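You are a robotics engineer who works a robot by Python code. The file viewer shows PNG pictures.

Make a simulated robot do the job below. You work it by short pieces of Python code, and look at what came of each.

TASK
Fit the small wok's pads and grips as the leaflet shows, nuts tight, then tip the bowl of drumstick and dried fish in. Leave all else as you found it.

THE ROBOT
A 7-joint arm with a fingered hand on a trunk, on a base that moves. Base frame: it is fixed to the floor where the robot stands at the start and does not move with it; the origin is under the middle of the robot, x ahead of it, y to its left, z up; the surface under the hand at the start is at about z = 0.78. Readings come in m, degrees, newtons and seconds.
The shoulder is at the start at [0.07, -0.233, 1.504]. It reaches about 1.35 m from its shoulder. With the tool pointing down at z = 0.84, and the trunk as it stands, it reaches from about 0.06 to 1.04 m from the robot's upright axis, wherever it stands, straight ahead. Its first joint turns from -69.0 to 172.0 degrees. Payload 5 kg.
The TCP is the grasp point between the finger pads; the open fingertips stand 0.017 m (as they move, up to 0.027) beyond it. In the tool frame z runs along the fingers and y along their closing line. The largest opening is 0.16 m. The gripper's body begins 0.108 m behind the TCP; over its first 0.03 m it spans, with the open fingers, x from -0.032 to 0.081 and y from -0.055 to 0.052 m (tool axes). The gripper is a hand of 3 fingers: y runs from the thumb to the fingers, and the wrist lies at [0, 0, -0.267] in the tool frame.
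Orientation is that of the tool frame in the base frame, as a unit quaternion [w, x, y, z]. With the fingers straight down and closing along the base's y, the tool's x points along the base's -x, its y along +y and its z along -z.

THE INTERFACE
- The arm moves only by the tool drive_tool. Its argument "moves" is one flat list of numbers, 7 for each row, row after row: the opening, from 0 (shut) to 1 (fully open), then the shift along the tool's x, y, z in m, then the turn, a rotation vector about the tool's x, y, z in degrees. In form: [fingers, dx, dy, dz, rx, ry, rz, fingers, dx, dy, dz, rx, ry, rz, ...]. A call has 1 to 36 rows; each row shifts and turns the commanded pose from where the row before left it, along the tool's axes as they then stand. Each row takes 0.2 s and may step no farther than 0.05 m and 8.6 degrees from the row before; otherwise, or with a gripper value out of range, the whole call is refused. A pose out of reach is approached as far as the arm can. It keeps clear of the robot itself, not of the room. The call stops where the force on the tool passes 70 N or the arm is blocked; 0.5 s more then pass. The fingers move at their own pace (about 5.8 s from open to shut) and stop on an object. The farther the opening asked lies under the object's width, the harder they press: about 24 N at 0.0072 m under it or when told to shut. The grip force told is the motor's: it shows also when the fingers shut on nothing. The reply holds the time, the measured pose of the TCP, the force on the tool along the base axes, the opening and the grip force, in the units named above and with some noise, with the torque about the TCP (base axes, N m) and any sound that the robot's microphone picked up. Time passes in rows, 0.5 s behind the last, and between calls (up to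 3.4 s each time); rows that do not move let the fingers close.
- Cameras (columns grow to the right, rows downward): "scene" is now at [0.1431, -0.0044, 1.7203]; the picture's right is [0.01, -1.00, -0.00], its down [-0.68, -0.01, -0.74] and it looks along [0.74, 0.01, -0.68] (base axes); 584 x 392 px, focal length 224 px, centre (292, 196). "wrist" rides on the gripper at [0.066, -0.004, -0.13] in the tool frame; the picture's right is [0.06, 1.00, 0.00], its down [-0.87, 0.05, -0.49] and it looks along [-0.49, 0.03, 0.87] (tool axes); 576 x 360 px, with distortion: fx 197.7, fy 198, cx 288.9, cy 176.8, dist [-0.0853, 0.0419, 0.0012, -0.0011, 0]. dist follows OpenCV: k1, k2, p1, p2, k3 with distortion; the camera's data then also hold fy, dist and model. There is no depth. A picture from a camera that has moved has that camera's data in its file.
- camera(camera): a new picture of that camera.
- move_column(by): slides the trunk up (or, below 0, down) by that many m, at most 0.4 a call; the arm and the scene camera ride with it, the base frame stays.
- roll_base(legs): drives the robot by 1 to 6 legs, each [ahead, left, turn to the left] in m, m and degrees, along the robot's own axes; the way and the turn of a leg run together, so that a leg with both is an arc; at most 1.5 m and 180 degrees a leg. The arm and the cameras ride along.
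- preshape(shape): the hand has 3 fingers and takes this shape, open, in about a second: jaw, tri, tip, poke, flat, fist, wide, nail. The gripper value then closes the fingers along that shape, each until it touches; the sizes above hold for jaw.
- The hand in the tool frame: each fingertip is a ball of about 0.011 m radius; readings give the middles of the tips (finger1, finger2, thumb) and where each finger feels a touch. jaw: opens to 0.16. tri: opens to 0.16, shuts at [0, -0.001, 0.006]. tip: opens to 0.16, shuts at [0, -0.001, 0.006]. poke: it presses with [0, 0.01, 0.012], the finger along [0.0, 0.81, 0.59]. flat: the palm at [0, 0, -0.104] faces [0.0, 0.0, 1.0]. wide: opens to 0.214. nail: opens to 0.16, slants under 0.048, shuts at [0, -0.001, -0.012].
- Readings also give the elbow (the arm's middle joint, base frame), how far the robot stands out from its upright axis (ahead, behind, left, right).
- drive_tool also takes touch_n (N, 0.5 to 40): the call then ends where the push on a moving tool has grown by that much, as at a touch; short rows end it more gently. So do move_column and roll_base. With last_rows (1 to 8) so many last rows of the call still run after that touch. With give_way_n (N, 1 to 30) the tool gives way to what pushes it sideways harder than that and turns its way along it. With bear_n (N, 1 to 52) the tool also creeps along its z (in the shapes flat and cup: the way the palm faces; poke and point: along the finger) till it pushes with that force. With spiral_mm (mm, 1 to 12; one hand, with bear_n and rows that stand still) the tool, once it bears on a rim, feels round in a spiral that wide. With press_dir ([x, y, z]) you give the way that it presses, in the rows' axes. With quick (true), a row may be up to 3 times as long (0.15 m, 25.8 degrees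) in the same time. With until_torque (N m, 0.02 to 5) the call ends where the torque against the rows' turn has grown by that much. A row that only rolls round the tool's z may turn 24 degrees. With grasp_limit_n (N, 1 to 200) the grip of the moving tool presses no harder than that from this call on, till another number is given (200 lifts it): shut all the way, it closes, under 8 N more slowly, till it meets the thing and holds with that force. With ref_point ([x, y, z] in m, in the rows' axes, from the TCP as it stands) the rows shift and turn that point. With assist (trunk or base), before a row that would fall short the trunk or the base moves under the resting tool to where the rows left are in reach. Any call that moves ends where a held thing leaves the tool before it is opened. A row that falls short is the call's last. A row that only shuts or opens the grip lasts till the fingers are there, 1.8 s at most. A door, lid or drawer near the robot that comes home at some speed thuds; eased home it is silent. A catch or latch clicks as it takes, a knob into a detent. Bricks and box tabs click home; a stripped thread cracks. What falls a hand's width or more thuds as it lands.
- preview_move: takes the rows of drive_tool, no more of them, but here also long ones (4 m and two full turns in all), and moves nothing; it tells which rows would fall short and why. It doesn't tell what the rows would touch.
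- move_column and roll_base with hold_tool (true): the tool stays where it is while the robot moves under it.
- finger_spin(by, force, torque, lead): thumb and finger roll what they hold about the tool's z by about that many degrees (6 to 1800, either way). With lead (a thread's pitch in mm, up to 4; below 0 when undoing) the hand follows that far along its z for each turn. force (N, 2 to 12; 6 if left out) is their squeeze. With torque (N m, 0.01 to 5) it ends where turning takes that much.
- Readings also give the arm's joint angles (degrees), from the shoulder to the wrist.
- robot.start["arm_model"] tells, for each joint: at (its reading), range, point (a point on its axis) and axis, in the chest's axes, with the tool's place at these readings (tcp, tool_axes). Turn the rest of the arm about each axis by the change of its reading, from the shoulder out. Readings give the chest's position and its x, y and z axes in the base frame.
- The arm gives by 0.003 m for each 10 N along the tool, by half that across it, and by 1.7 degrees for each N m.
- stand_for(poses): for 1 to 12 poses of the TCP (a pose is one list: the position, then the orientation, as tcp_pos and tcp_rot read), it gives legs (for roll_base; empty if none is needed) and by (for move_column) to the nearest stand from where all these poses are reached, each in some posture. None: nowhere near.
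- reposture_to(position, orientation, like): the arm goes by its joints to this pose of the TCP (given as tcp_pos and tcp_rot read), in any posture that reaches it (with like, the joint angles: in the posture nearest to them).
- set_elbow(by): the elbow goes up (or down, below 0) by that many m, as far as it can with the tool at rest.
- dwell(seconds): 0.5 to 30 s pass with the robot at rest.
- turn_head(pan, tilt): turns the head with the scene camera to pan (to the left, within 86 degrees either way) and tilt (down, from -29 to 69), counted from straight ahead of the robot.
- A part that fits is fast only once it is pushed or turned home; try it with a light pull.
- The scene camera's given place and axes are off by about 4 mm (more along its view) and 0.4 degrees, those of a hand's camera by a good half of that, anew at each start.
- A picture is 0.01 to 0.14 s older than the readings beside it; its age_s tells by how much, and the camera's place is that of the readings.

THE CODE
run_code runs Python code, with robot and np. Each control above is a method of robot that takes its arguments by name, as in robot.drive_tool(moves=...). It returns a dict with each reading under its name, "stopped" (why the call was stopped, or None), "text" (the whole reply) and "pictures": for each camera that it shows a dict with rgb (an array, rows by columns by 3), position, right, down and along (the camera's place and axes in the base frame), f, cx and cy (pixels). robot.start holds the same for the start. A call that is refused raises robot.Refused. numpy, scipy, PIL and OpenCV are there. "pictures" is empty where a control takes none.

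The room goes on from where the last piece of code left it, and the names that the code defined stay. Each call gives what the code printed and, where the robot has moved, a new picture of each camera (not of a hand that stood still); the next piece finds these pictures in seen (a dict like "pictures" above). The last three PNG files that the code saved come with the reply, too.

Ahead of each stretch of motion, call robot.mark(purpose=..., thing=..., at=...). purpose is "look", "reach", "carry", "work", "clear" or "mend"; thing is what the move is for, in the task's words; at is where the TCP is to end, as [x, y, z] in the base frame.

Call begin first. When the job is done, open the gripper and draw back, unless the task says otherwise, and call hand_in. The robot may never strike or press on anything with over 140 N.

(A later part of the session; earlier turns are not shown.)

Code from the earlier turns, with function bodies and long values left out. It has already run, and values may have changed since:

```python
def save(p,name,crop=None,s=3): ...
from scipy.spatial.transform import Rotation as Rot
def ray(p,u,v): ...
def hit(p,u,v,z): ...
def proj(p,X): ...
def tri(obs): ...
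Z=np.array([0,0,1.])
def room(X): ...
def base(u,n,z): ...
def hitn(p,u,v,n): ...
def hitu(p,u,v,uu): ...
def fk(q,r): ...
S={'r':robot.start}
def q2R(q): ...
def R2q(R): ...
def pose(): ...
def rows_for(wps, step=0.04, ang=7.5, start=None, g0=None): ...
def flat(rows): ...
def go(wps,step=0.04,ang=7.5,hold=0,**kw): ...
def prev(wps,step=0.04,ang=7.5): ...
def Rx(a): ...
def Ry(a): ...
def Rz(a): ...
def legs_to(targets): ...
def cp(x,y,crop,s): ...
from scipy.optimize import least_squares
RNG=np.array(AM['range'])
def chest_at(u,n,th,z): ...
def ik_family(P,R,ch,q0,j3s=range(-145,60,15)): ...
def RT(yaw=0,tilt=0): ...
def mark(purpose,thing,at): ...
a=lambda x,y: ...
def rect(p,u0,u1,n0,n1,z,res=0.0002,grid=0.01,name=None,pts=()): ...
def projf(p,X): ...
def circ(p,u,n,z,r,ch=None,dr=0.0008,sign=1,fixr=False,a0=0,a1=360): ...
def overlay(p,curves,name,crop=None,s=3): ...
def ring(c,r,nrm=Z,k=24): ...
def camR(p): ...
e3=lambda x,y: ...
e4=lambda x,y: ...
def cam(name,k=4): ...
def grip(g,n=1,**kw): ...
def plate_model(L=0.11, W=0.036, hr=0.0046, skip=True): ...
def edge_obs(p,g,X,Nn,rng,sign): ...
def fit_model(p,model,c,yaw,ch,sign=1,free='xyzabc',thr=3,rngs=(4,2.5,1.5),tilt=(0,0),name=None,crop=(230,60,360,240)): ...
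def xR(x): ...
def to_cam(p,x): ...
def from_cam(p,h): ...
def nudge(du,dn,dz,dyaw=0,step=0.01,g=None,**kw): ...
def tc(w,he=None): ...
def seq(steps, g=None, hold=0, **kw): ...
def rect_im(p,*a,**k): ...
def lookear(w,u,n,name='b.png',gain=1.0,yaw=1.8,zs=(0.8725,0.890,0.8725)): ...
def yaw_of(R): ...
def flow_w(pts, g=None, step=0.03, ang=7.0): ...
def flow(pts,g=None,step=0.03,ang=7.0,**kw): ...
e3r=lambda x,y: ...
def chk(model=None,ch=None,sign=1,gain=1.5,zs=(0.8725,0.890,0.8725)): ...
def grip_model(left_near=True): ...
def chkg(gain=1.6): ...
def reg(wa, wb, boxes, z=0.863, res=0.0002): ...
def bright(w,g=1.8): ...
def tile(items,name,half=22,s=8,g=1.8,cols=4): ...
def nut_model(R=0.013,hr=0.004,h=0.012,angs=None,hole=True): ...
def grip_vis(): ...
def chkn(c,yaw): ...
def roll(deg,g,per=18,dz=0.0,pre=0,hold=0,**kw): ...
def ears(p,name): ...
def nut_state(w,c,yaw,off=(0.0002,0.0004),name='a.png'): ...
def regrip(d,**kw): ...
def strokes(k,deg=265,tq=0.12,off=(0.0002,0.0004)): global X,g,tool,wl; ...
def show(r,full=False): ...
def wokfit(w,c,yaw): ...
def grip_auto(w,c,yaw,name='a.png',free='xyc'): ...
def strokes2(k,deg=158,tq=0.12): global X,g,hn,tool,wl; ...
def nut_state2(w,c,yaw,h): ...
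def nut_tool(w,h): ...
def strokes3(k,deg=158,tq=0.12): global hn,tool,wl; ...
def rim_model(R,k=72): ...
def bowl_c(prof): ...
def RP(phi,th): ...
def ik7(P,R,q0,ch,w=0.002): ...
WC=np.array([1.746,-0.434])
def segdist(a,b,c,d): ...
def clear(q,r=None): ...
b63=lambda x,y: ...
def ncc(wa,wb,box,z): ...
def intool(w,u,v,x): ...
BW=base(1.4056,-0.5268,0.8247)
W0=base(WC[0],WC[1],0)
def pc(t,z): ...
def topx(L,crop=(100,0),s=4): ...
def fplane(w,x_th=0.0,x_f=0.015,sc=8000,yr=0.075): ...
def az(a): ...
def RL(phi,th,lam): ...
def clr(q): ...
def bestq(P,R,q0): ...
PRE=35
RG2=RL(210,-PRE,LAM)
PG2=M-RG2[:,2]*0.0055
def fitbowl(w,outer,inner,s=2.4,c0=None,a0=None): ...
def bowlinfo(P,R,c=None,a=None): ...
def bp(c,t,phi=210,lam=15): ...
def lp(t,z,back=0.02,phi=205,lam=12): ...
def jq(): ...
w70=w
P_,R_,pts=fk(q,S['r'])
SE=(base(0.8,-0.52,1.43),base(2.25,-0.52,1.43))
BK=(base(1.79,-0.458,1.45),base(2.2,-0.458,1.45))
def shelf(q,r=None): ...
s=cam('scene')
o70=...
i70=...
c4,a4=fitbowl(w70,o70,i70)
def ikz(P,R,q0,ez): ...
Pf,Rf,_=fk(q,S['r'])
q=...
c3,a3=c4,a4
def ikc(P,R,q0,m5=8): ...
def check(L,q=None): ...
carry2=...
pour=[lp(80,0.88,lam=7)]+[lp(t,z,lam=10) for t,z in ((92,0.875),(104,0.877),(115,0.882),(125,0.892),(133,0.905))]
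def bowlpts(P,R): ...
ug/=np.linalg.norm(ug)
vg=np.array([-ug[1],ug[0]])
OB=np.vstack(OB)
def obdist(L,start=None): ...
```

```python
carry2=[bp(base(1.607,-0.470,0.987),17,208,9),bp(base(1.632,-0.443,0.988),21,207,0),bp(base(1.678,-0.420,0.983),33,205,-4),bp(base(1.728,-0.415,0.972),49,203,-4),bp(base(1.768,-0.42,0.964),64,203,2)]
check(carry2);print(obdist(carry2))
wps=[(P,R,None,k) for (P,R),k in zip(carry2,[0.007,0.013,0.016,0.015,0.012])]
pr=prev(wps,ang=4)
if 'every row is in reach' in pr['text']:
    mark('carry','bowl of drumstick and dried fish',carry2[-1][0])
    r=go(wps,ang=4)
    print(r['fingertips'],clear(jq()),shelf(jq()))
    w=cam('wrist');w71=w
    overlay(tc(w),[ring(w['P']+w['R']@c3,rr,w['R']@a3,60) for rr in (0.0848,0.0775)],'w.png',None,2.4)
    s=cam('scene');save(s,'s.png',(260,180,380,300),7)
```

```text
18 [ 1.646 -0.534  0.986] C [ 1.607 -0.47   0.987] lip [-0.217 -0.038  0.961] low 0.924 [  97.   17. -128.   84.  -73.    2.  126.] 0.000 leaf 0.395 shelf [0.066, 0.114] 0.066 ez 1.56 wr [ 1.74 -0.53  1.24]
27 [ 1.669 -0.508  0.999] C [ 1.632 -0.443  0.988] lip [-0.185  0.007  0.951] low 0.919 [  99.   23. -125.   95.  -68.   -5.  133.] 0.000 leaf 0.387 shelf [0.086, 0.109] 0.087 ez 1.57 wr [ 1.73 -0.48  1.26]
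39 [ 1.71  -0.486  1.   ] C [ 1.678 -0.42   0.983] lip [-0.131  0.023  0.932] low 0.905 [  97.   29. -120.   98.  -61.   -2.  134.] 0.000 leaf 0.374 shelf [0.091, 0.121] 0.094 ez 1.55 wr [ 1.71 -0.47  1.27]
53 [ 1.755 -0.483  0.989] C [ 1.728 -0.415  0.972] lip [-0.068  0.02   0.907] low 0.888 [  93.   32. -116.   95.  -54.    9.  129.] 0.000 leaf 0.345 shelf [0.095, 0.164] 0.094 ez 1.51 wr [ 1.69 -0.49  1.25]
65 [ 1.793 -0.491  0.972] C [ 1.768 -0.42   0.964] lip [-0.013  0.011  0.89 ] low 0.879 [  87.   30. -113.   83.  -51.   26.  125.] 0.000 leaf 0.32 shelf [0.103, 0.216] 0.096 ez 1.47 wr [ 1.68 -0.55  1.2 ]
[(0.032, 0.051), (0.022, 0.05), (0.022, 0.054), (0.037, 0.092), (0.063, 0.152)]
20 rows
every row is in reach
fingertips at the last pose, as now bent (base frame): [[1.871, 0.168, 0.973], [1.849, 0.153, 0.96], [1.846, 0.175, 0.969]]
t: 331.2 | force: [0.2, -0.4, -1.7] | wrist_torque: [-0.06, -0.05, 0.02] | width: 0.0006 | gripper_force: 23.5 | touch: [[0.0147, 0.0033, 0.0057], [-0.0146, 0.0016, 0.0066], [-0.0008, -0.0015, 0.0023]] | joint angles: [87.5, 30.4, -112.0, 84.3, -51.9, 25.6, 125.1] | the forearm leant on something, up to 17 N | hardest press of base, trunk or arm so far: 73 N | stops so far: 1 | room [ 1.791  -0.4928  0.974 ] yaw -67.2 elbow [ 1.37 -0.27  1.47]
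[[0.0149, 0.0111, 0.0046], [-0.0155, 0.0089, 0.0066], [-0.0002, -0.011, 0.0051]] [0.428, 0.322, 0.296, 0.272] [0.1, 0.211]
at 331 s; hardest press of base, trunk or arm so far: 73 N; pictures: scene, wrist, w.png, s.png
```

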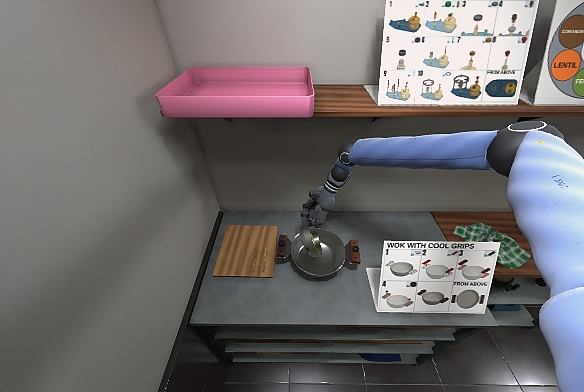

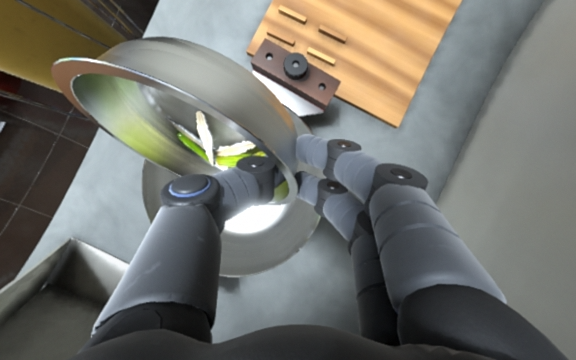

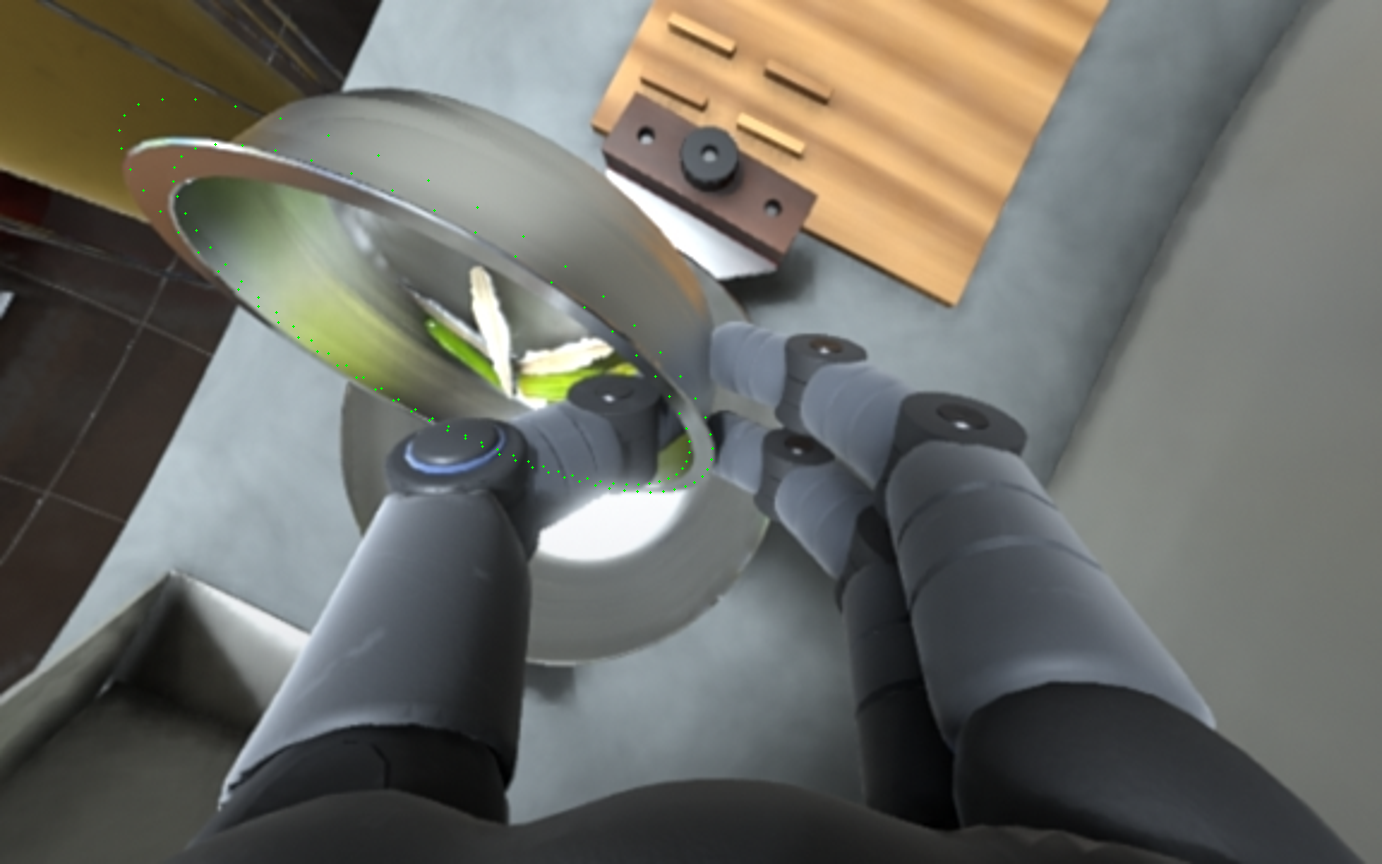

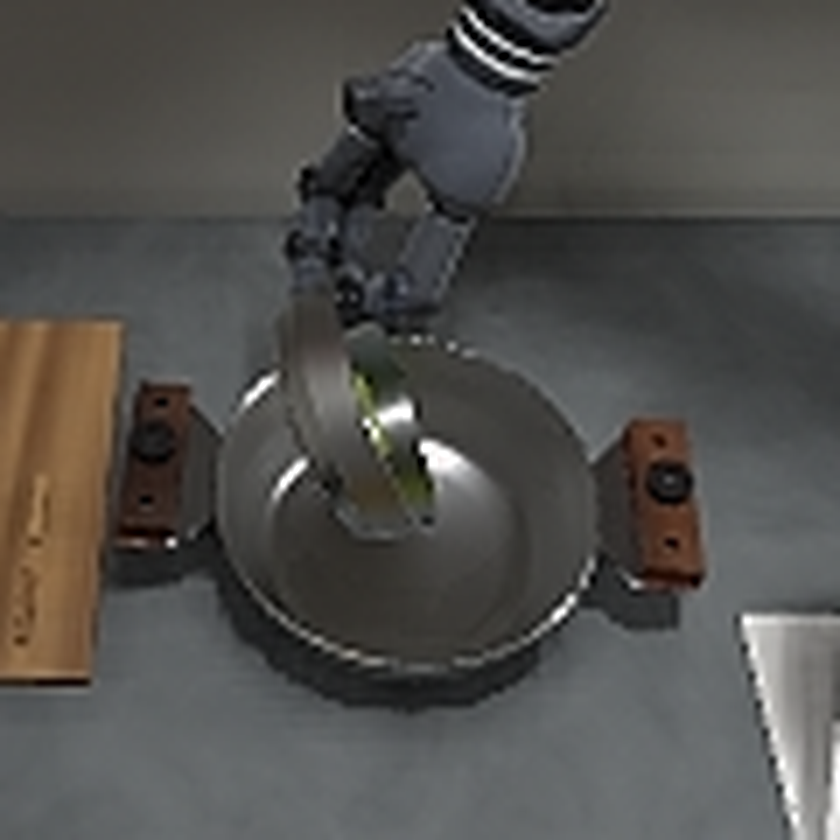

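```python
o71=[(123,178),(133,150),(180,137),(250,146),(330,170),(420,207),(500,250),(590,310),(660,370),(698,415),(714,455),(698,481),(140,214),(180,256),(240,304),(320,360),(400,405)]
i71=[(174,205),(186,183),(230,178),(300,189),(400,223),(500,272),(590,328),(660,390),(690,440),(200,255),(250,300)]
c5,a5=fitbowl(w71,o71,i71);c3,a3=c5,a5
print(room(bowlinfo(*pose())[2]-W0),bowlinfo(*pose())[3:])
pour=[lp(78,0.877,0.012,204,7)]+[lp(t,z,0.018,205,10) for t,z in ((92,0.868),(104,0.868),(116,0.873),(126,0.884),(134,0.898))]
check(pour);print(obdist(pour))
wps=[(P,R,None,0.012) for P,R in pour[:4]]
pr=prev(wps,ang=2.6)
```

```text
rot [-4.5  0.7 -5.3] shift [-0.   1.5 -0.3] rms 0.6 centre [ 1.7641 -0.4229  0.9634] axis [-0.9148 -0.1136  0.3875]
[-0.0134  0.0072  0.8878] (np.float64(0.8787531683412658), np.float64(67.19826967072888))
79 [ 1.799 -0.5    0.961] C [ 1.773 -0.429  0.957] lip [0.012 0.002 0.877] low 0.876 [  83.   28. -112.   72.  -51.   44.  120.] 0.000 leaf 0.289 shelf [0.127, 0.275] 0.116 ez 1.43 wr [ 1.64 -0.6   1.15]
92 [ 1.786 -0.503  0.947] C [ 1.762 -0.431  0.95 ] lip [0.018 0.003 0.868] low 0.868 [  79.   26. -113.   61.  -49.   61.  115.] 0.000 leaf 0.248 shelf [0.165, 0.332] 0.155 ez 1.39 wr [ 1.59 -0.62  1.09]
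103 [ 1.768 -0.506  0.943] C [ 1.746 -0.434  0.948] lip [0.018 0.002 0.868] low 0.868 [  74.   26. -113.   53.  -45.   75.  114.] 0.000 leaf 0.208 shelf [0.203, 0.377] 0.21 ez 1.35 wr [ 1.55 -0.63  1.04]
114 [ 1.751 -0.507  0.941] C [ 1.731 -0.435  0.948] lip [0.018 0.001 0.873] low 0.873 [  70.   24. -113.   45.  -41.   88.  114.] 0.000 leaf 0.163 shelf [0.246, 0.411] 0.256 ez 1.31 wr [ 1.52 -0.63  0.98]
123 [ 1.739 -0.506  0.944] C [ 1.719 -0.434  0.953] lip [ 0.018 -0.     0.884] low 0.884 [  66.   23. -111.   39.  -38.   98.  115.] 0.000 leaf 0.125 shelf [0.284, 0.433] 0.274 ez 1.28 wr [ 1.5  -0.62  0.94]
130 [ 1.731 -0.503  0.95 ] C [ 1.711 -0.431  0.961] lip [ 0.018 -0.002  0.898] low 0.898 [  62.   22. -107.   35.  -37.  105.  116.] 0.000 leaf 0.096 shelf [0.312, 0.449] 0.3 ez 1.25 wr [ 1.49 -0.61  0.91]
[(0.061, 0.202), (0.06, 0.218), (0.06, 0.196), (0.067, 0.172), (0.069, 0.153), (0.074, 0.138)]
22 rows
every row is in reach
fingertips at the last pose, as now bent (base frame): [[1.834, 0.135, 0.951], [1.826, 0.137, 0.922], [1.815, 0.148, 0.94]]
at 331 s; hardest press of base, trunk or arm so far: 73 N; pictures: scene, wrist
```

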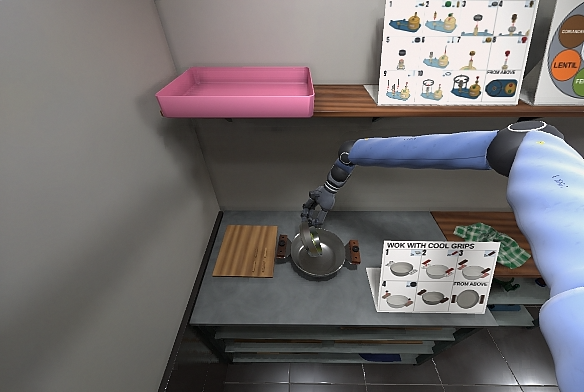

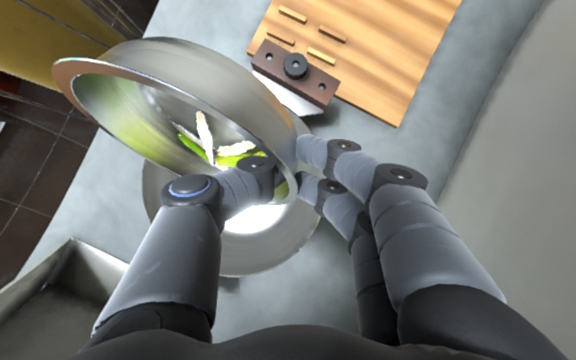

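```python
mark('work','bowl of drumstick and dried fish',pour[3][0])
r=go(wps,ang=2.6)
print(r['fingertips'],clear(jq()),shelf(jq()),[room(p).round(2) for p in fk(jq(),S['r'])[2][3:]])
w=cam('wrist');w72=w
overlay(tc(w),[ring(w['P']+w['R']@c3,rr,w['R']@a3,60) for rr in (0.0848,0.0775)],'w.png',None,2.4)
s=cam('scene');save(s,'s.png',(260,180,420,320),7)
```

```text
t: 336.1 | force: [-0.3, 0.4, -1.2] | wrist_torque: [-0.05, -0.06, 0.03] | width: 0.0016 | gripper_force: 23.7 | touch: [[0.016, 0.0022, 0.0059], [-0.0162, 0.0041, 0.0032], [0.0002, -0.0009, 0.003]] | joint angles: [70.1, 24.6, -112.0, 46.6, -44.1, 86.8, 111.5] | hardest press of base, trunk or arm so far: 73 N | stops so far: 1 | room [ 1.7517 -0.5088  0.9399] yaw -64.9 elbow [ 1.42 -0.26  1.32]
[[0.0147, 0.01, 0.005], [-0.0153, 0.0106, 0.0058], [-0.0002, -0.011, 0.0051]] [0.279, 0.167, 0.252, 0.254] [0.243, 0.408] [array([ 1.42, -0.26,  1.31]), array([ 1.52, -0.6 ,  1.08]), array([ 1.52, -0.62,  0.99]), array([ 1.57, -0.6 ,  0.98])]
at 336 s; hardest press of base, trunk or arm so far: 73 N; pictures: scene, wrist, w.png, s.png
```

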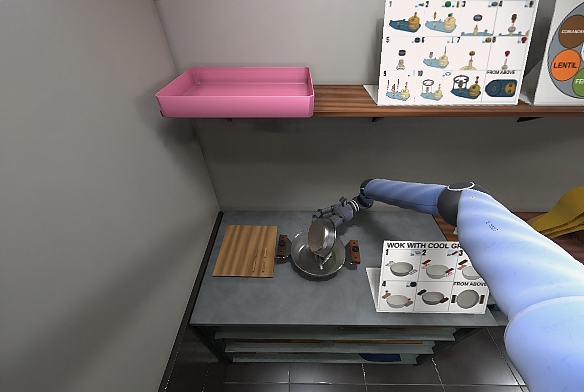

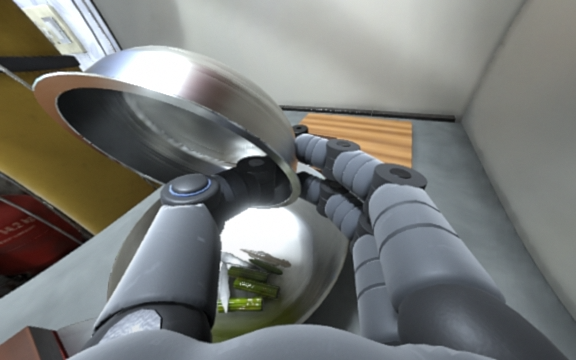

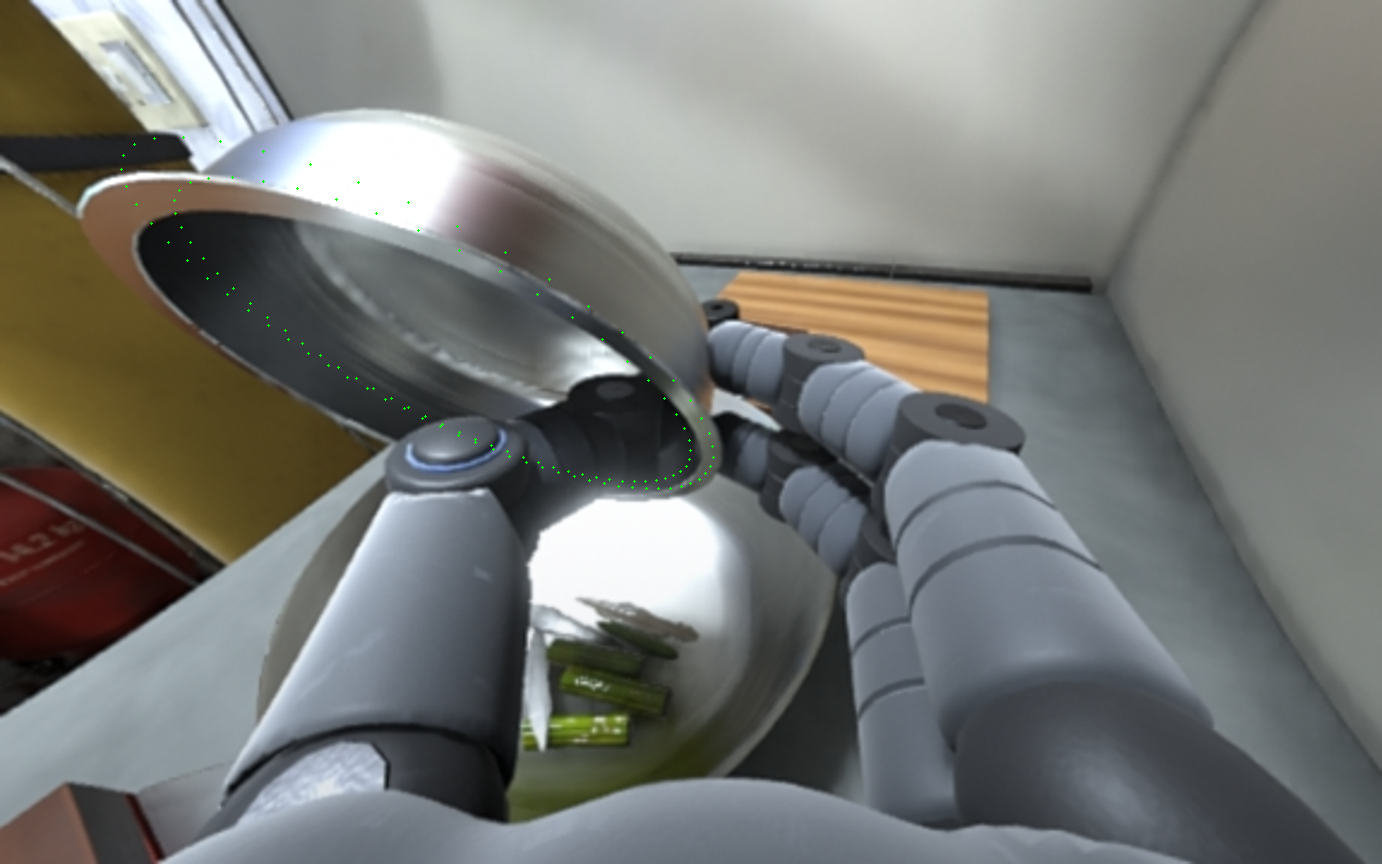

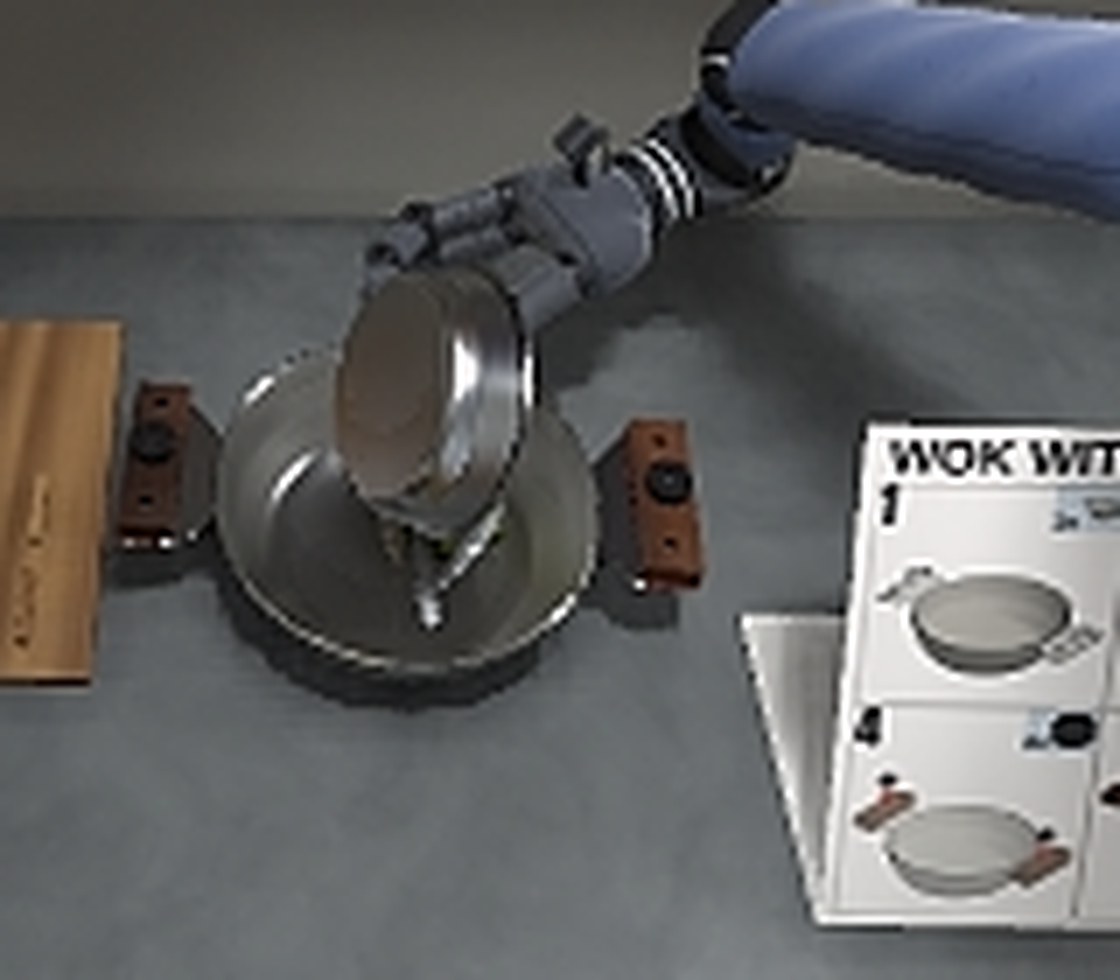

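```python
save(w72,'a.png',(200,230,320,330),9)
o72=[(78,215),(92,186),(140,172),(230,178),(330,202),(420,228),(500,260),(590,313),(660,370),(703,420),(720,458),(703,485),(95,247),(140,293),(210,347),(290,396),(360,435)]
i72=[(136,247),(150,222),(200,211),(290,219),(400,247),(500,286),(590,336),(660,393),(697,450),(160,290),(220,343)]
c6,a6=fitbowl(w72,o72,i72)
c3,a3=c4,a4   # pose in the hand when level
Pend=BW+Z*0.0013-RG2@c3
def tp(u,n,z,t,phi,lam): return base(u,n,z),RL(phi,t-PRE,lam)
back=[tp(1.755,-0.498,0.952,90,205,6),tp(1.75,-0.485,0.968,64,205,-1),tp(1.728,-0.478,0.985,42,205,-4),tp(1.695,-0.485,0.99,22,206,-2),tp(1.645,-0.51,0.98,5,208,3),
      tp(1.575,-0.555,0.965,-3,210,8),tp(1.515,-0.58,0.945,-3,210,11),tp(1.465,-0.59,0.905,-1,210,14),(Pend+Z*0.025,RG2)]
check(back);print(obdist(back))
c3,a3=c6,a6;print(obdist(back));c3,a3=c4,a4
print(room(Pend))
```

```text
rot [ 0.2 -0.9 -8.7] shift [-1.   1.1 -1.7] rms 0.73 centre [ 1.7225 -0.439   0.9426] axis [-0.902  -0.1565 -0.4024]
88 [ 1.755 -0.498  0.952] C [ 1.731 -0.426  0.953] lip [-0.017  0.007  0.871] low 0.871 [  80.   30. -114.   66.  -47.   57.  114.] 0.000 leaf 0.25 shelf [0.162, 0.351] 0.153 ez 1.40 wr [ 1.56 -0.6   1.1 ]
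66 [ 1.75  -0.485  0.968] C [ 1.723 -0.416  0.956] lip [-0.057  0.015  0.882] low 0.871 [  89.   34. -116.   86.  -48.   26.  121.] 0.000 leaf 0.304 shelf [0.112, 0.246] 0.106 ez 1.48 wr [ 1.63 -0.54  1.2 ]
46 [ 1.728 -0.478  0.985] C [ 1.697 -0.411  0.968] lip [-0.105  0.025  0.909] low 0.886 [  96.   31. -120.   97.  -55.    4.  130.] 0.000 leaf 0.349 shelf [0.099, 0.154] 0.099 ez 1.54 wr [ 1.69 -0.48  1.25]
29 [ 1.695 -0.485  0.99 ] C [ 1.66  -0.42   0.976] lip [-0.156  0.033  0.937] low 0.905 [  99.   22. -126.   98.  -66.   -6.  139.] 0.000 leaf 0.383 shelf [0.108, 0.108] 0.11 ez 1.57 wr [ 1.74 -0.45  1.25]
15 [ 1.645 -0.51   0.98 ] C [ 1.604 -0.447  0.974] lip [-0.2    0.041  0.954] low 0.914 [  99.   14. -132.   93.  -74.  -11.  140.] 0.000 leaf 0.382 shelf [0.117, 0.109] 0.117 ez 1.56 wr [ 1.77 -0.46  1.21]
9 [ 1.575 -0.555  0.965] C [ 1.531 -0.494  0.967] lip [-0.232  0.019  0.954] low 0.912 [  97.   12. -138.   85.  -75.  -13.  132.] 0.000 leaf 0.351 shelf [0.11, 0.138] 0.107 ez 1.55 wr [ 1.73 -0.5   1.17]
6 [ 1.515 -0.58   0.945] C [ 1.471 -0.519  0.951] lip [-0.281 -0.004  0.942] low 0.898 [  95.   14. -141.   78.  -73.  -11.  124.] 0.000 leaf 0.32 shelf [0.105, 0.18] 0.102 ez 1.53 wr [ 1.68 -0.53  1.15]
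3 [ 1.465 -0.59   0.905] C [ 1.421 -0.529  0.914] lip [-0.342 -0.015  0.91 ] low 0.865 [  92.   15. -143.   72.  -69.   -9.  117.] 0.000 leaf 0.284 shelf [0.116, 0.229] 0.113 ez 1.50 wr [ 1.63 -0.56  1.11]
2 [ 1.449 -0.587  0.84 ] C [ 1.406 -0.527  0.851] lip [-0.384 -0.023  0.849] low 0.803 [  87.   14. -144.   65.  -66.   -8.  114.] 0.000 leaf 0.239 shelf [0.151, 0.263] 0.148 ez 1.44 wr [ 1.61 -0.56  1.05]
[(0.061, 0.176), (0.05, 0.159), (0.043, 0.115), (0.018, 0.068), (0.012, 0.032), (0.019, 0.03), (0.028, 0.05), (0.039, 0.075), (0.07, 0.082)]
[(0.056, 0.16), (0.047, 0.143), (0.036, 0.102), (0.023, 0.06), (0.022, 0.029), (0.035, 0.029), (0.04, 0.052), (0.049, 0.077), (0.075, 0.086)]
[ 1.449  -0.5874  0.8154]
at 336 s; hardest press of base, trunk or arm so far: 73 N; pictures: a.png
```

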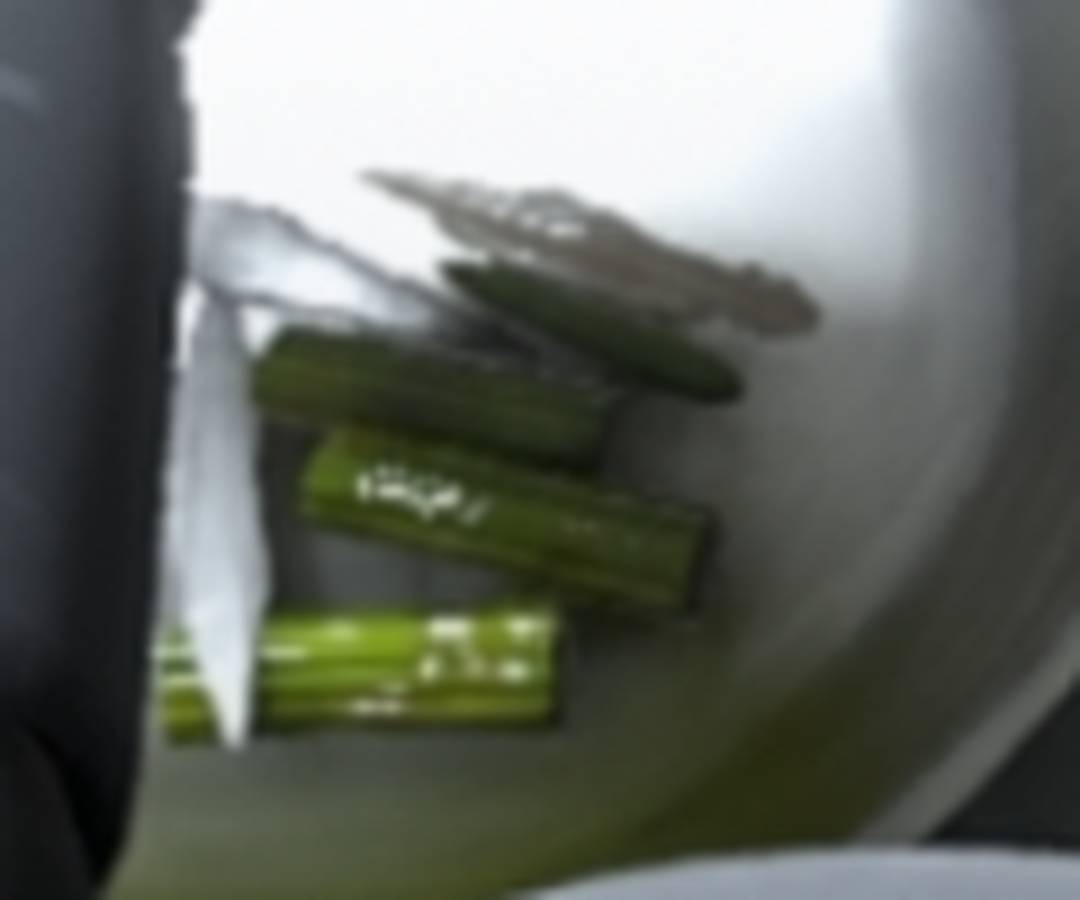

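```python
back=[tp(1.755,-0.498,0.954,90,205,6),tp(1.75,-0.485,0.970,64,205,-1),tp(1.728,-0.476,0.988,42,205,-4),tp(1.690,-0.485,0.996,22,206,-2),tp(1.64,-0.513,0.988,5,208,3),
      tp(1.572,-0.557,0.968,-3,210,8),tp(1.51,-0.581,0.945,-3,210,11),tp(1.462,-0.59,0.905,-1,210,14),(Pend+Z*0.03,RG2)]
check(back);od=obdist(back);print(od)
cd=[round(float(np.linalg.norm(OB-(P+R@np.array([0.07,-0.004,-0.138])),axis=1).min()),3) for P,R in back+[(Pend,RG2),(PG2,RG2)]];print('camera',cd)
q=jq();sh=[]
for P,R in back:
    q,e=ikc(P,R,q);sh.append(min(shelf(q)))
wps=[(P,R,None,k) for (P,R),k in zip(back,[0.02,0.02,0.02,0.02,0.022,0.025,0.022,0.02,0.014])]
pr=prev(wps,ang=6.5)
if 'every row is in reach' in pr['text'] and min(sh)>0.09 and min(o[0] for o in od)>0.018 and min(cd[:-2])>0.045:
    mark('carry','bowl',Pend)
    r=go(wps,ang=6.5)
    print(r['fingertips'],clear(jq()),shelf(jq()))
    w=cam('wrist');w73=w
    overlay(tc(w),[ring(w['P']+w['R']@c3,rr,w['R']@a3,60) for rr in (0.0848,0.0775)],'w.png',None,2.4)
    s=cam('scene');save(s,'s.png',(260,180,420,320),7)
```

```text
88 [ 1.755 -0.498  0.954] C [ 1.731 -0.426  0.955] lip [-0.017  0.007  0.873] low 0.873 [  80.   30. -114.   66.  -47.   57.  114.] 0.000 leaf 0.251 shelf [0.16, 0.35] 0.152 ez 1.40 wr [ 1.56 -0.6   1.11]
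66 [ 1.75  -0.485  0.97 ] C [ 1.723 -0.416  0.958] lip [-0.057  0.015  0.884] low 0.873 [  89.   34. -116.   86.  -48.   26.  121.] 0.000 leaf 0.305 shelf [0.111, 0.245] 0.105 ez 1.48 wr [ 1.63 -0.54  1.2 ]
46 [ 1.728 -0.476  0.988] C [ 1.697 -0.409  0.971] lip [-0.105  0.027  0.912] low 0.889 [  96.   31. -120.   98.  -55.    4.  130.] 0.000 leaf 0.351 shelf [0.098, 0.152] 0.099 ez 1.54 wr [ 1.69 -0.47  1.25]
29 [ 1.69  -0.485  0.996] C [ 1.655 -0.42   0.982] lip [-0.161  0.033  0.943] low 0.911 [ 100.   23. -126.   99.  -66.   -6.  138.] 0.000 leaf 0.386 shelf [0.105, 0.105] 0.107 ez 1.57 wr [ 1.74 -0.45  1.26]
15 [ 1.64  -0.513  0.988] C [ 1.599 -0.45   0.982] lip [-0.205  0.038  0.962] low 0.922 [  99.   15. -132.   93.  -74.  -11.  139.] 0.000 leaf 0.386 shelf [0.112, 0.106] 0.113 ez 1.57 wr [ 1.76 -0.46  1.22]
9 [ 1.572 -0.557  0.968] C [ 1.528 -0.496  0.97 ] lip [-0.235  0.017  0.957] low 0.915 [  97.   12. -138.   85.  -75.  -13.  131.] 0.000 leaf 0.352 shelf [0.108, 0.138] 0.105 ez 1.55 wr [ 1.73 -0.5   1.18]
6 [ 1.51  -0.581  0.945] C [ 1.466 -0.52   0.951] lip [-0.286 -0.005  0.942] low 0.898 [  95.   14. -141.   78.  -72.  -11.  123.] 0.000 leaf 0.318 shelf [0.104, 0.184] 0.102 ez 1.53 wr [ 1.67 -0.53  1.15]
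3 [ 1.462 -0.59   0.905] C [ 1.418 -0.529  0.914] lip [-0.345 -0.015  0.91 ] low 0.865 [  92.   15. -143.   72.  -69.   -9.  116.] 0.000 leaf 0.283 shelf [0.116, 0.231] 0.113 ez 1.50 wr [ 1.62 -0.56  1.11]
2 [ 1.449 -0.587  0.845] C [ 1.406 -0.527  0.856] lip [-0.384 -0.023  0.854] low 0.808 [  87.   14. -144.   66.  -66.   -8.  114.] 0.000 leaf 0.242 shelf [0.148, 0.262] 0.145 ez 1.45 wr [ 1.61 -0.56  1.06]
[(0.062, 0.176), (0.051, 0.159), (0.044, 0.115), (0.02, 0.064), (0.018, 0.031), (0.025, 0.031), (0.032, 0.052), (0.043, 0.076), (0.072, 0.082)]
camera [0.229, 0.274, 0.268, 0.249, 0.226, 0.179, 0.14, 0.106, 0.062, 0.05, 0.043]
38 rows
Traceback (most recent call last):
  File "code117", line 9, in <module>
    pr=prev(wps,ang=6.5)
  File "code4", line 38, in prev
    rows=rows_for(wps,step,ang);print(len(rows),'rows');r=robot.preview_move(moves=flat(rows));print(r['text']);return r
                                                          ~~~~~~~~~~~~~~~~~~^^^^^^^^^^^^^^^^^^
Refused: moves must be a list of 7 to 252 entries
at 336 s; hardest press of base, trunk or arm so far: 73 N; pictures: none, as the robot has not moved
```

```python
wps=[(P,R,None,k) for (P,R),k in zip(back,[0.02,0.02,0.02,0.02,0.022,0.028,0.025,0.022,0.016])]
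pr=prev(wps,ang=7.2)
if 'every row is in reach' in pr['text']:
    mark('carry','bowl',Pend)
    r=go(wps,ang=7.2)
    print(r['fingertips'],clear(jq()),shelf(jq()))
    w=cam('wrist');w73=w
    overlay(tc(w),[ring(w['P']+w['R']@c3,rr,w['R']@a3,60) for rr in (0.0848,0.0775)],'w.png',None,2.4)
    s=cam('scene');save(s,'s.png',(260,180,420,320),7)
```

```text
31 rows
every row is in reach
fingertips at the last pose, as now bent (base frame): [[1.574, -0.038, 0.832], [1.561, -0.06, 0.848], [1.553, -0.037, 0.846]]
t: 342.9 | force: [-0.8, 1.0, -1.1] | wrist_torque: [-0.05, -0.1, 0.02] | width: 0.0012 | gripper_force: 24.1 | touch: [[0.0147, 0.0037, 0.0052], [-0.0155, 0.0012, 0.0061], [-0.0011, -0.0011, 0.0023]] | joint angles: [83.9, 19.0, -131.7, 65.9, -73.3, -17.0, 110.1] | hardest press of base, trunk or arm so far: 73 N | stops so far: 1 | room [ 1.4495 -0.5863  0.8463] yaw -60.0 elbow [ 1.46 -0.31  1.42]
[[0.0152, 0.0108, 0.0047], [-0.0154, 0.01, 0.0053], [-0.0002, -0.011, 0.0051]] [0.376, 0.238, 0.222, 0.218] [0.16, 0.284]
at 343 s; hardest press of base, trunk or arm so far: 73 N; pictures: scene, wrist, w.png, s.png
```

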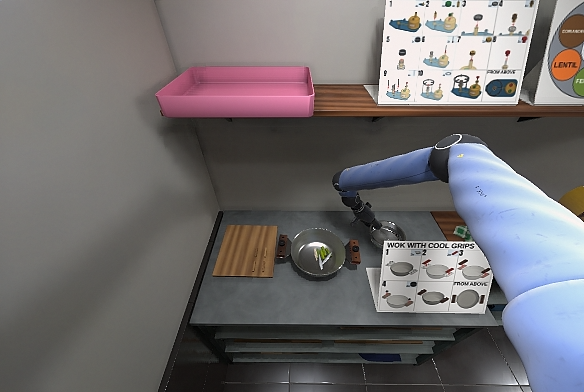

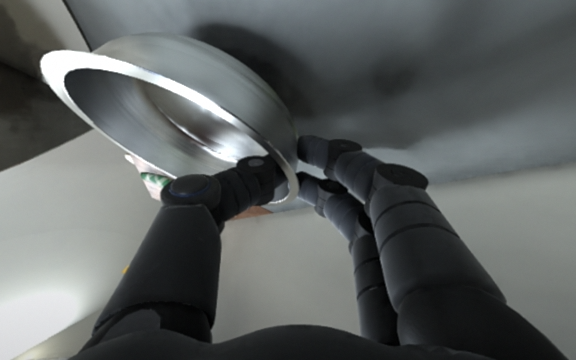

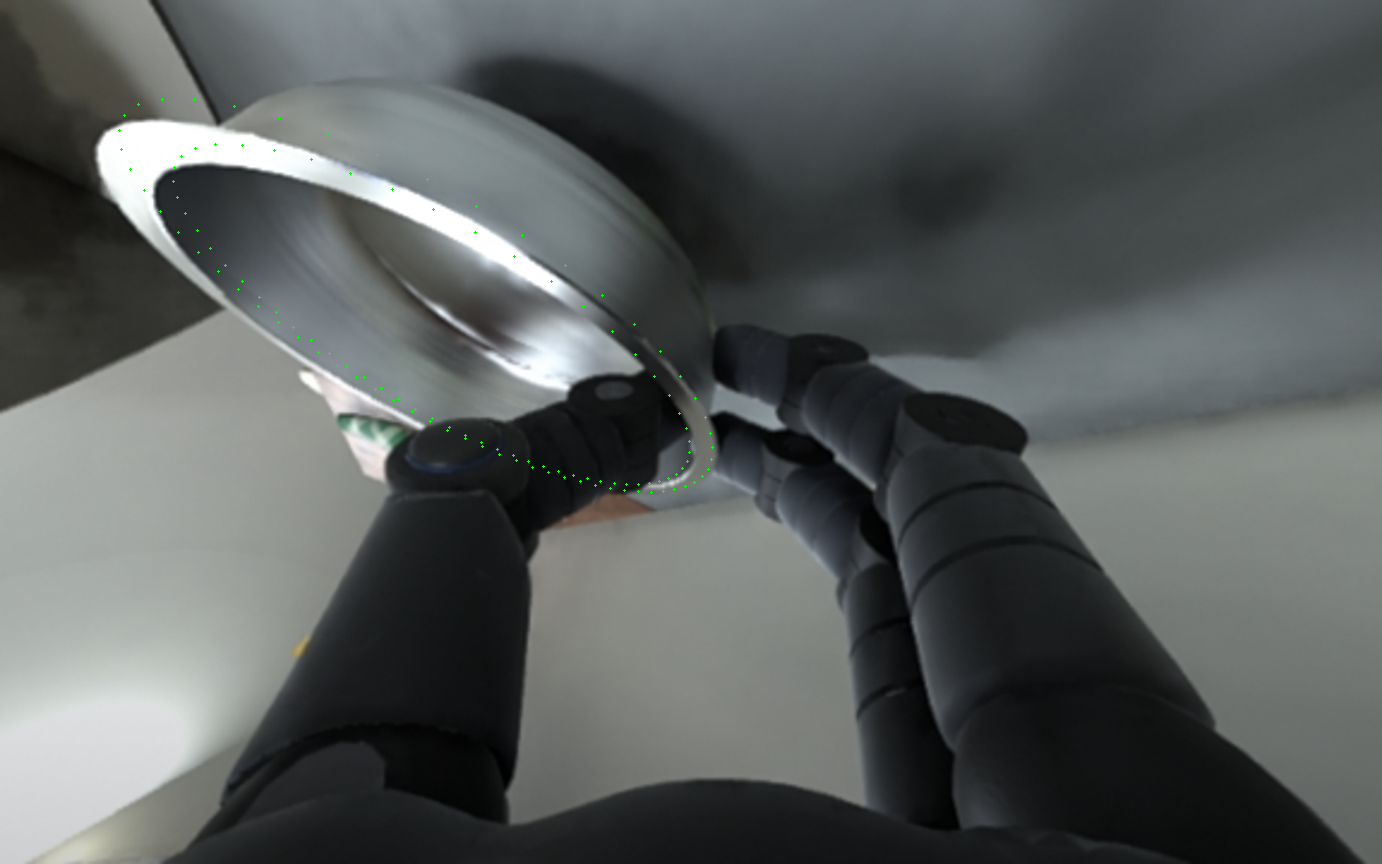

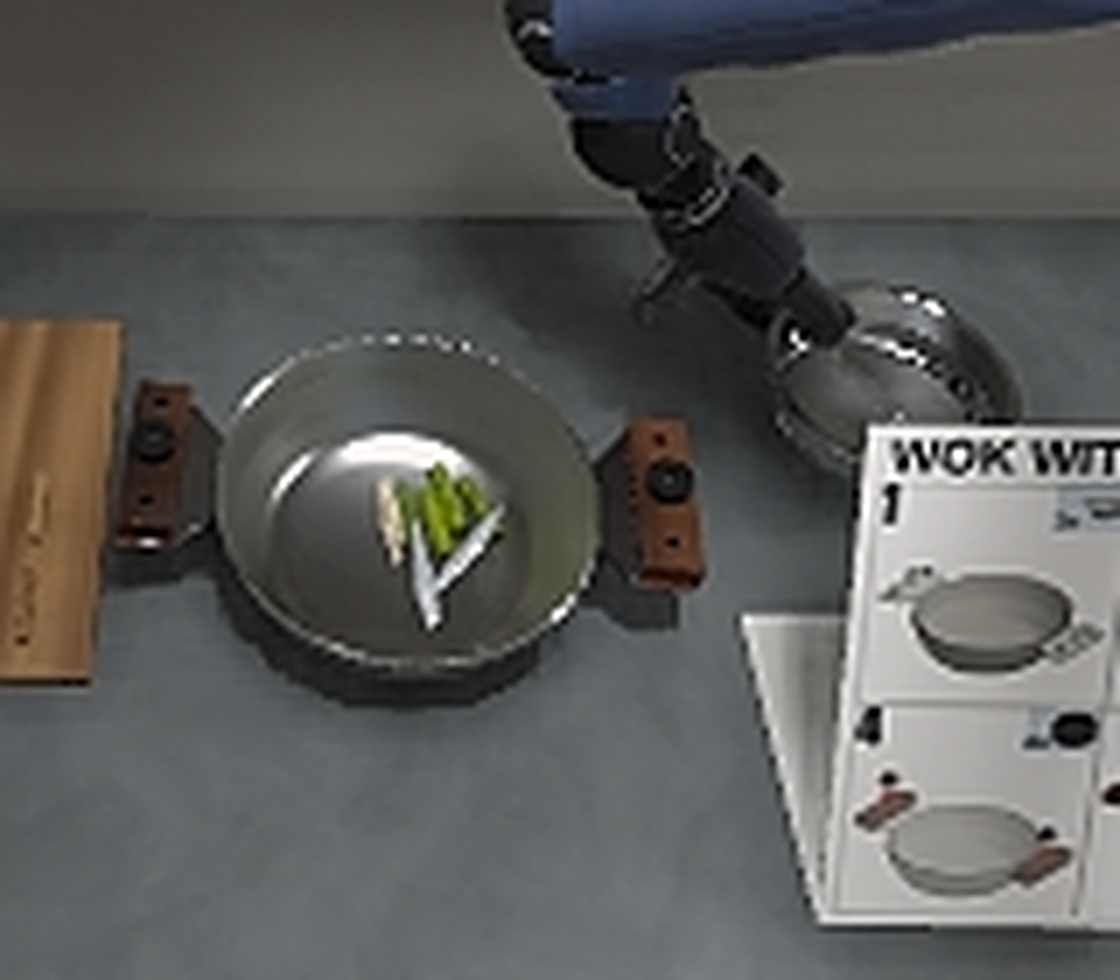

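```python
Pd=Pend.copy();Pd[2]=0.8115
mark('carry','bowl',Pd)
r=go([(Pd+Z*0.008,RG2,None,0.005),(Pd,RG2,None,0.0016)],touch_n=3.5)
print(r['force'])
```

```text
t: 346.0 | force: [-0.5, -0.8, 0.3] | wrist_torque: [-0.05, -0.06, 0.01] | width: 0.0012 | gripper_force: 24.2 | touch: [[0.0154, 0.0038, 0.0063], [-0.0149, 0.0015, 0.0053], [-0.0016, -0.001, 0.0028]] | joint angles: [80.8, 17.7, -131.7, 61.7, -71.4, -17.4, 108.6] | hardest press of base, trunk or arm so far: 73 N | stops so far: 1 | stopped in row 11: the force on the tool changed by as much as was asked; the commanded pose now lies on the row's line, as far along as the tool got | room [ 1.4482 -0.5879  0.8115] yaw -60.0 elbow [ 1.48 -0.31  1.39]
[-0.5, -0.8, 0.3]
at 346 s; hardest press of base, trunk or arm so far: 73 N; pictures: scene, wrist
```

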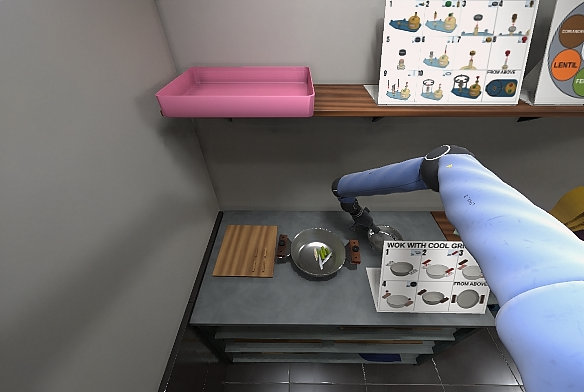

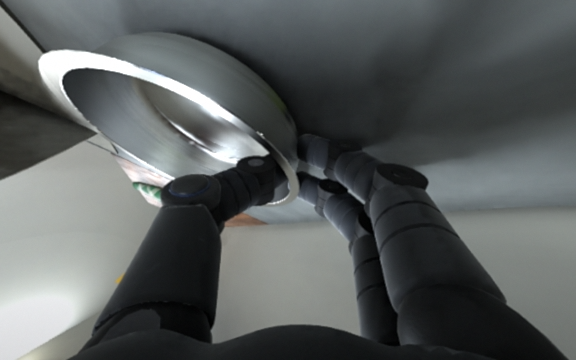

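```python
P,R=pose()
out=[(P-RG2[:,2]*0.045,RG2),tp(1.505,-0.575,0.90,0,210,12),tp(1.555,-0.55,0.955,-2,210,7)]
q=jq();ok=True
for Pk,Rk in out:
    q,e=ikc(Pk,Rk,q);cdk=float(np.linalg.norm(OB-(Pk+Rk@np.array([0.07,-0.004,-0.138])),axis=1).min())
    print(q.round(0),shelf(q),clear(q),round(cdk,3));ok&=min(shelf(q))>0.1 and min(clear(q))>0.12 and cdk>0.05
if ok:
    mark('clear','bowl',out[-1][0])
    r=grip(0.02/0.214,1)
    if r['width']>0.016:
        r=go([(*out[0],0.028/0.214,0.008),(*out[1],0.08/0.214,0.016),(*out[2],0.08/0.214,0.016)])
        print(shelf(jq()),clear(jq()))
    w=cam('wrist');w74=w
    overlay(tc(w),[ring(BW+Z*0.0013,0.0848,Z,60)],'w.png',None,2.4)
    s=cam('scene');save(s,'s.png',None,2.4);save(s,'a.png',(260,180,420,320),7)
```

```text
[  83.   17. -131.   64.  -74.  -17.  110.] [0.164, 0.273] [0.366, 0.241, 0.234, 0.228] 0.058
[  88.   18. -131.   73.  -76.  -17.  117.] [0.133, 0.233] [0.415, 0.281, 0.24, 0.217] 0.102
[  95.   16. -135.   85.  -76.  -16.  130.] [0.117, 0.166] [0.48, 0.328, 0.259, 0.199] 0.163
t: 347.2 | force: [0.2, 0.3, 0.5] | mean force: [-0.18, 0.14, 0.33] | wrist_torque: [0.02, 0.02, -0.01] | width: 0.021 | gripper_force: 0.0 | joint angles: [80.9, 17.9, -131.7, 62.1, -71.2, -17.8, 108.9] | hardest press of base, trunk or arm so far: 73 N | stops so far: 1 | room [ 1.4485 -0.5881  0.8116] yaw -60.1 elbow [ 1.47 -0.3   1.39]
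[[0.0154, 0.0192, 0.0054], [-0.0151, 0.0194, 0.0057], [-0.0004, -0.0226, 0.0054]]
t: 350.7 | force: [-0.4, 0.2, -0.2] | wrist_torque: [0.02, 0.0, -0.01] | width: 0.0792 | gripper_force: 0.1 | joint angles: [93.6, 18.0, -130.2, 86.1, -80.1, -19.2, 129.9] | hardest press of base, trunk or arm so far: 73 N | stops so far: 1 | room [ 1.5556 -0.5508  0.9571] yaw -59.9 elbow [ 1.47 -0.31  1.51]
[0.12, 0.166] [0.467, 0.33, 0.262, 0.195]
at 351 s; hardest press of base, trunk or arm so far: 73 N; pictures: scene, wrist, w.png, s.png, a.png
```

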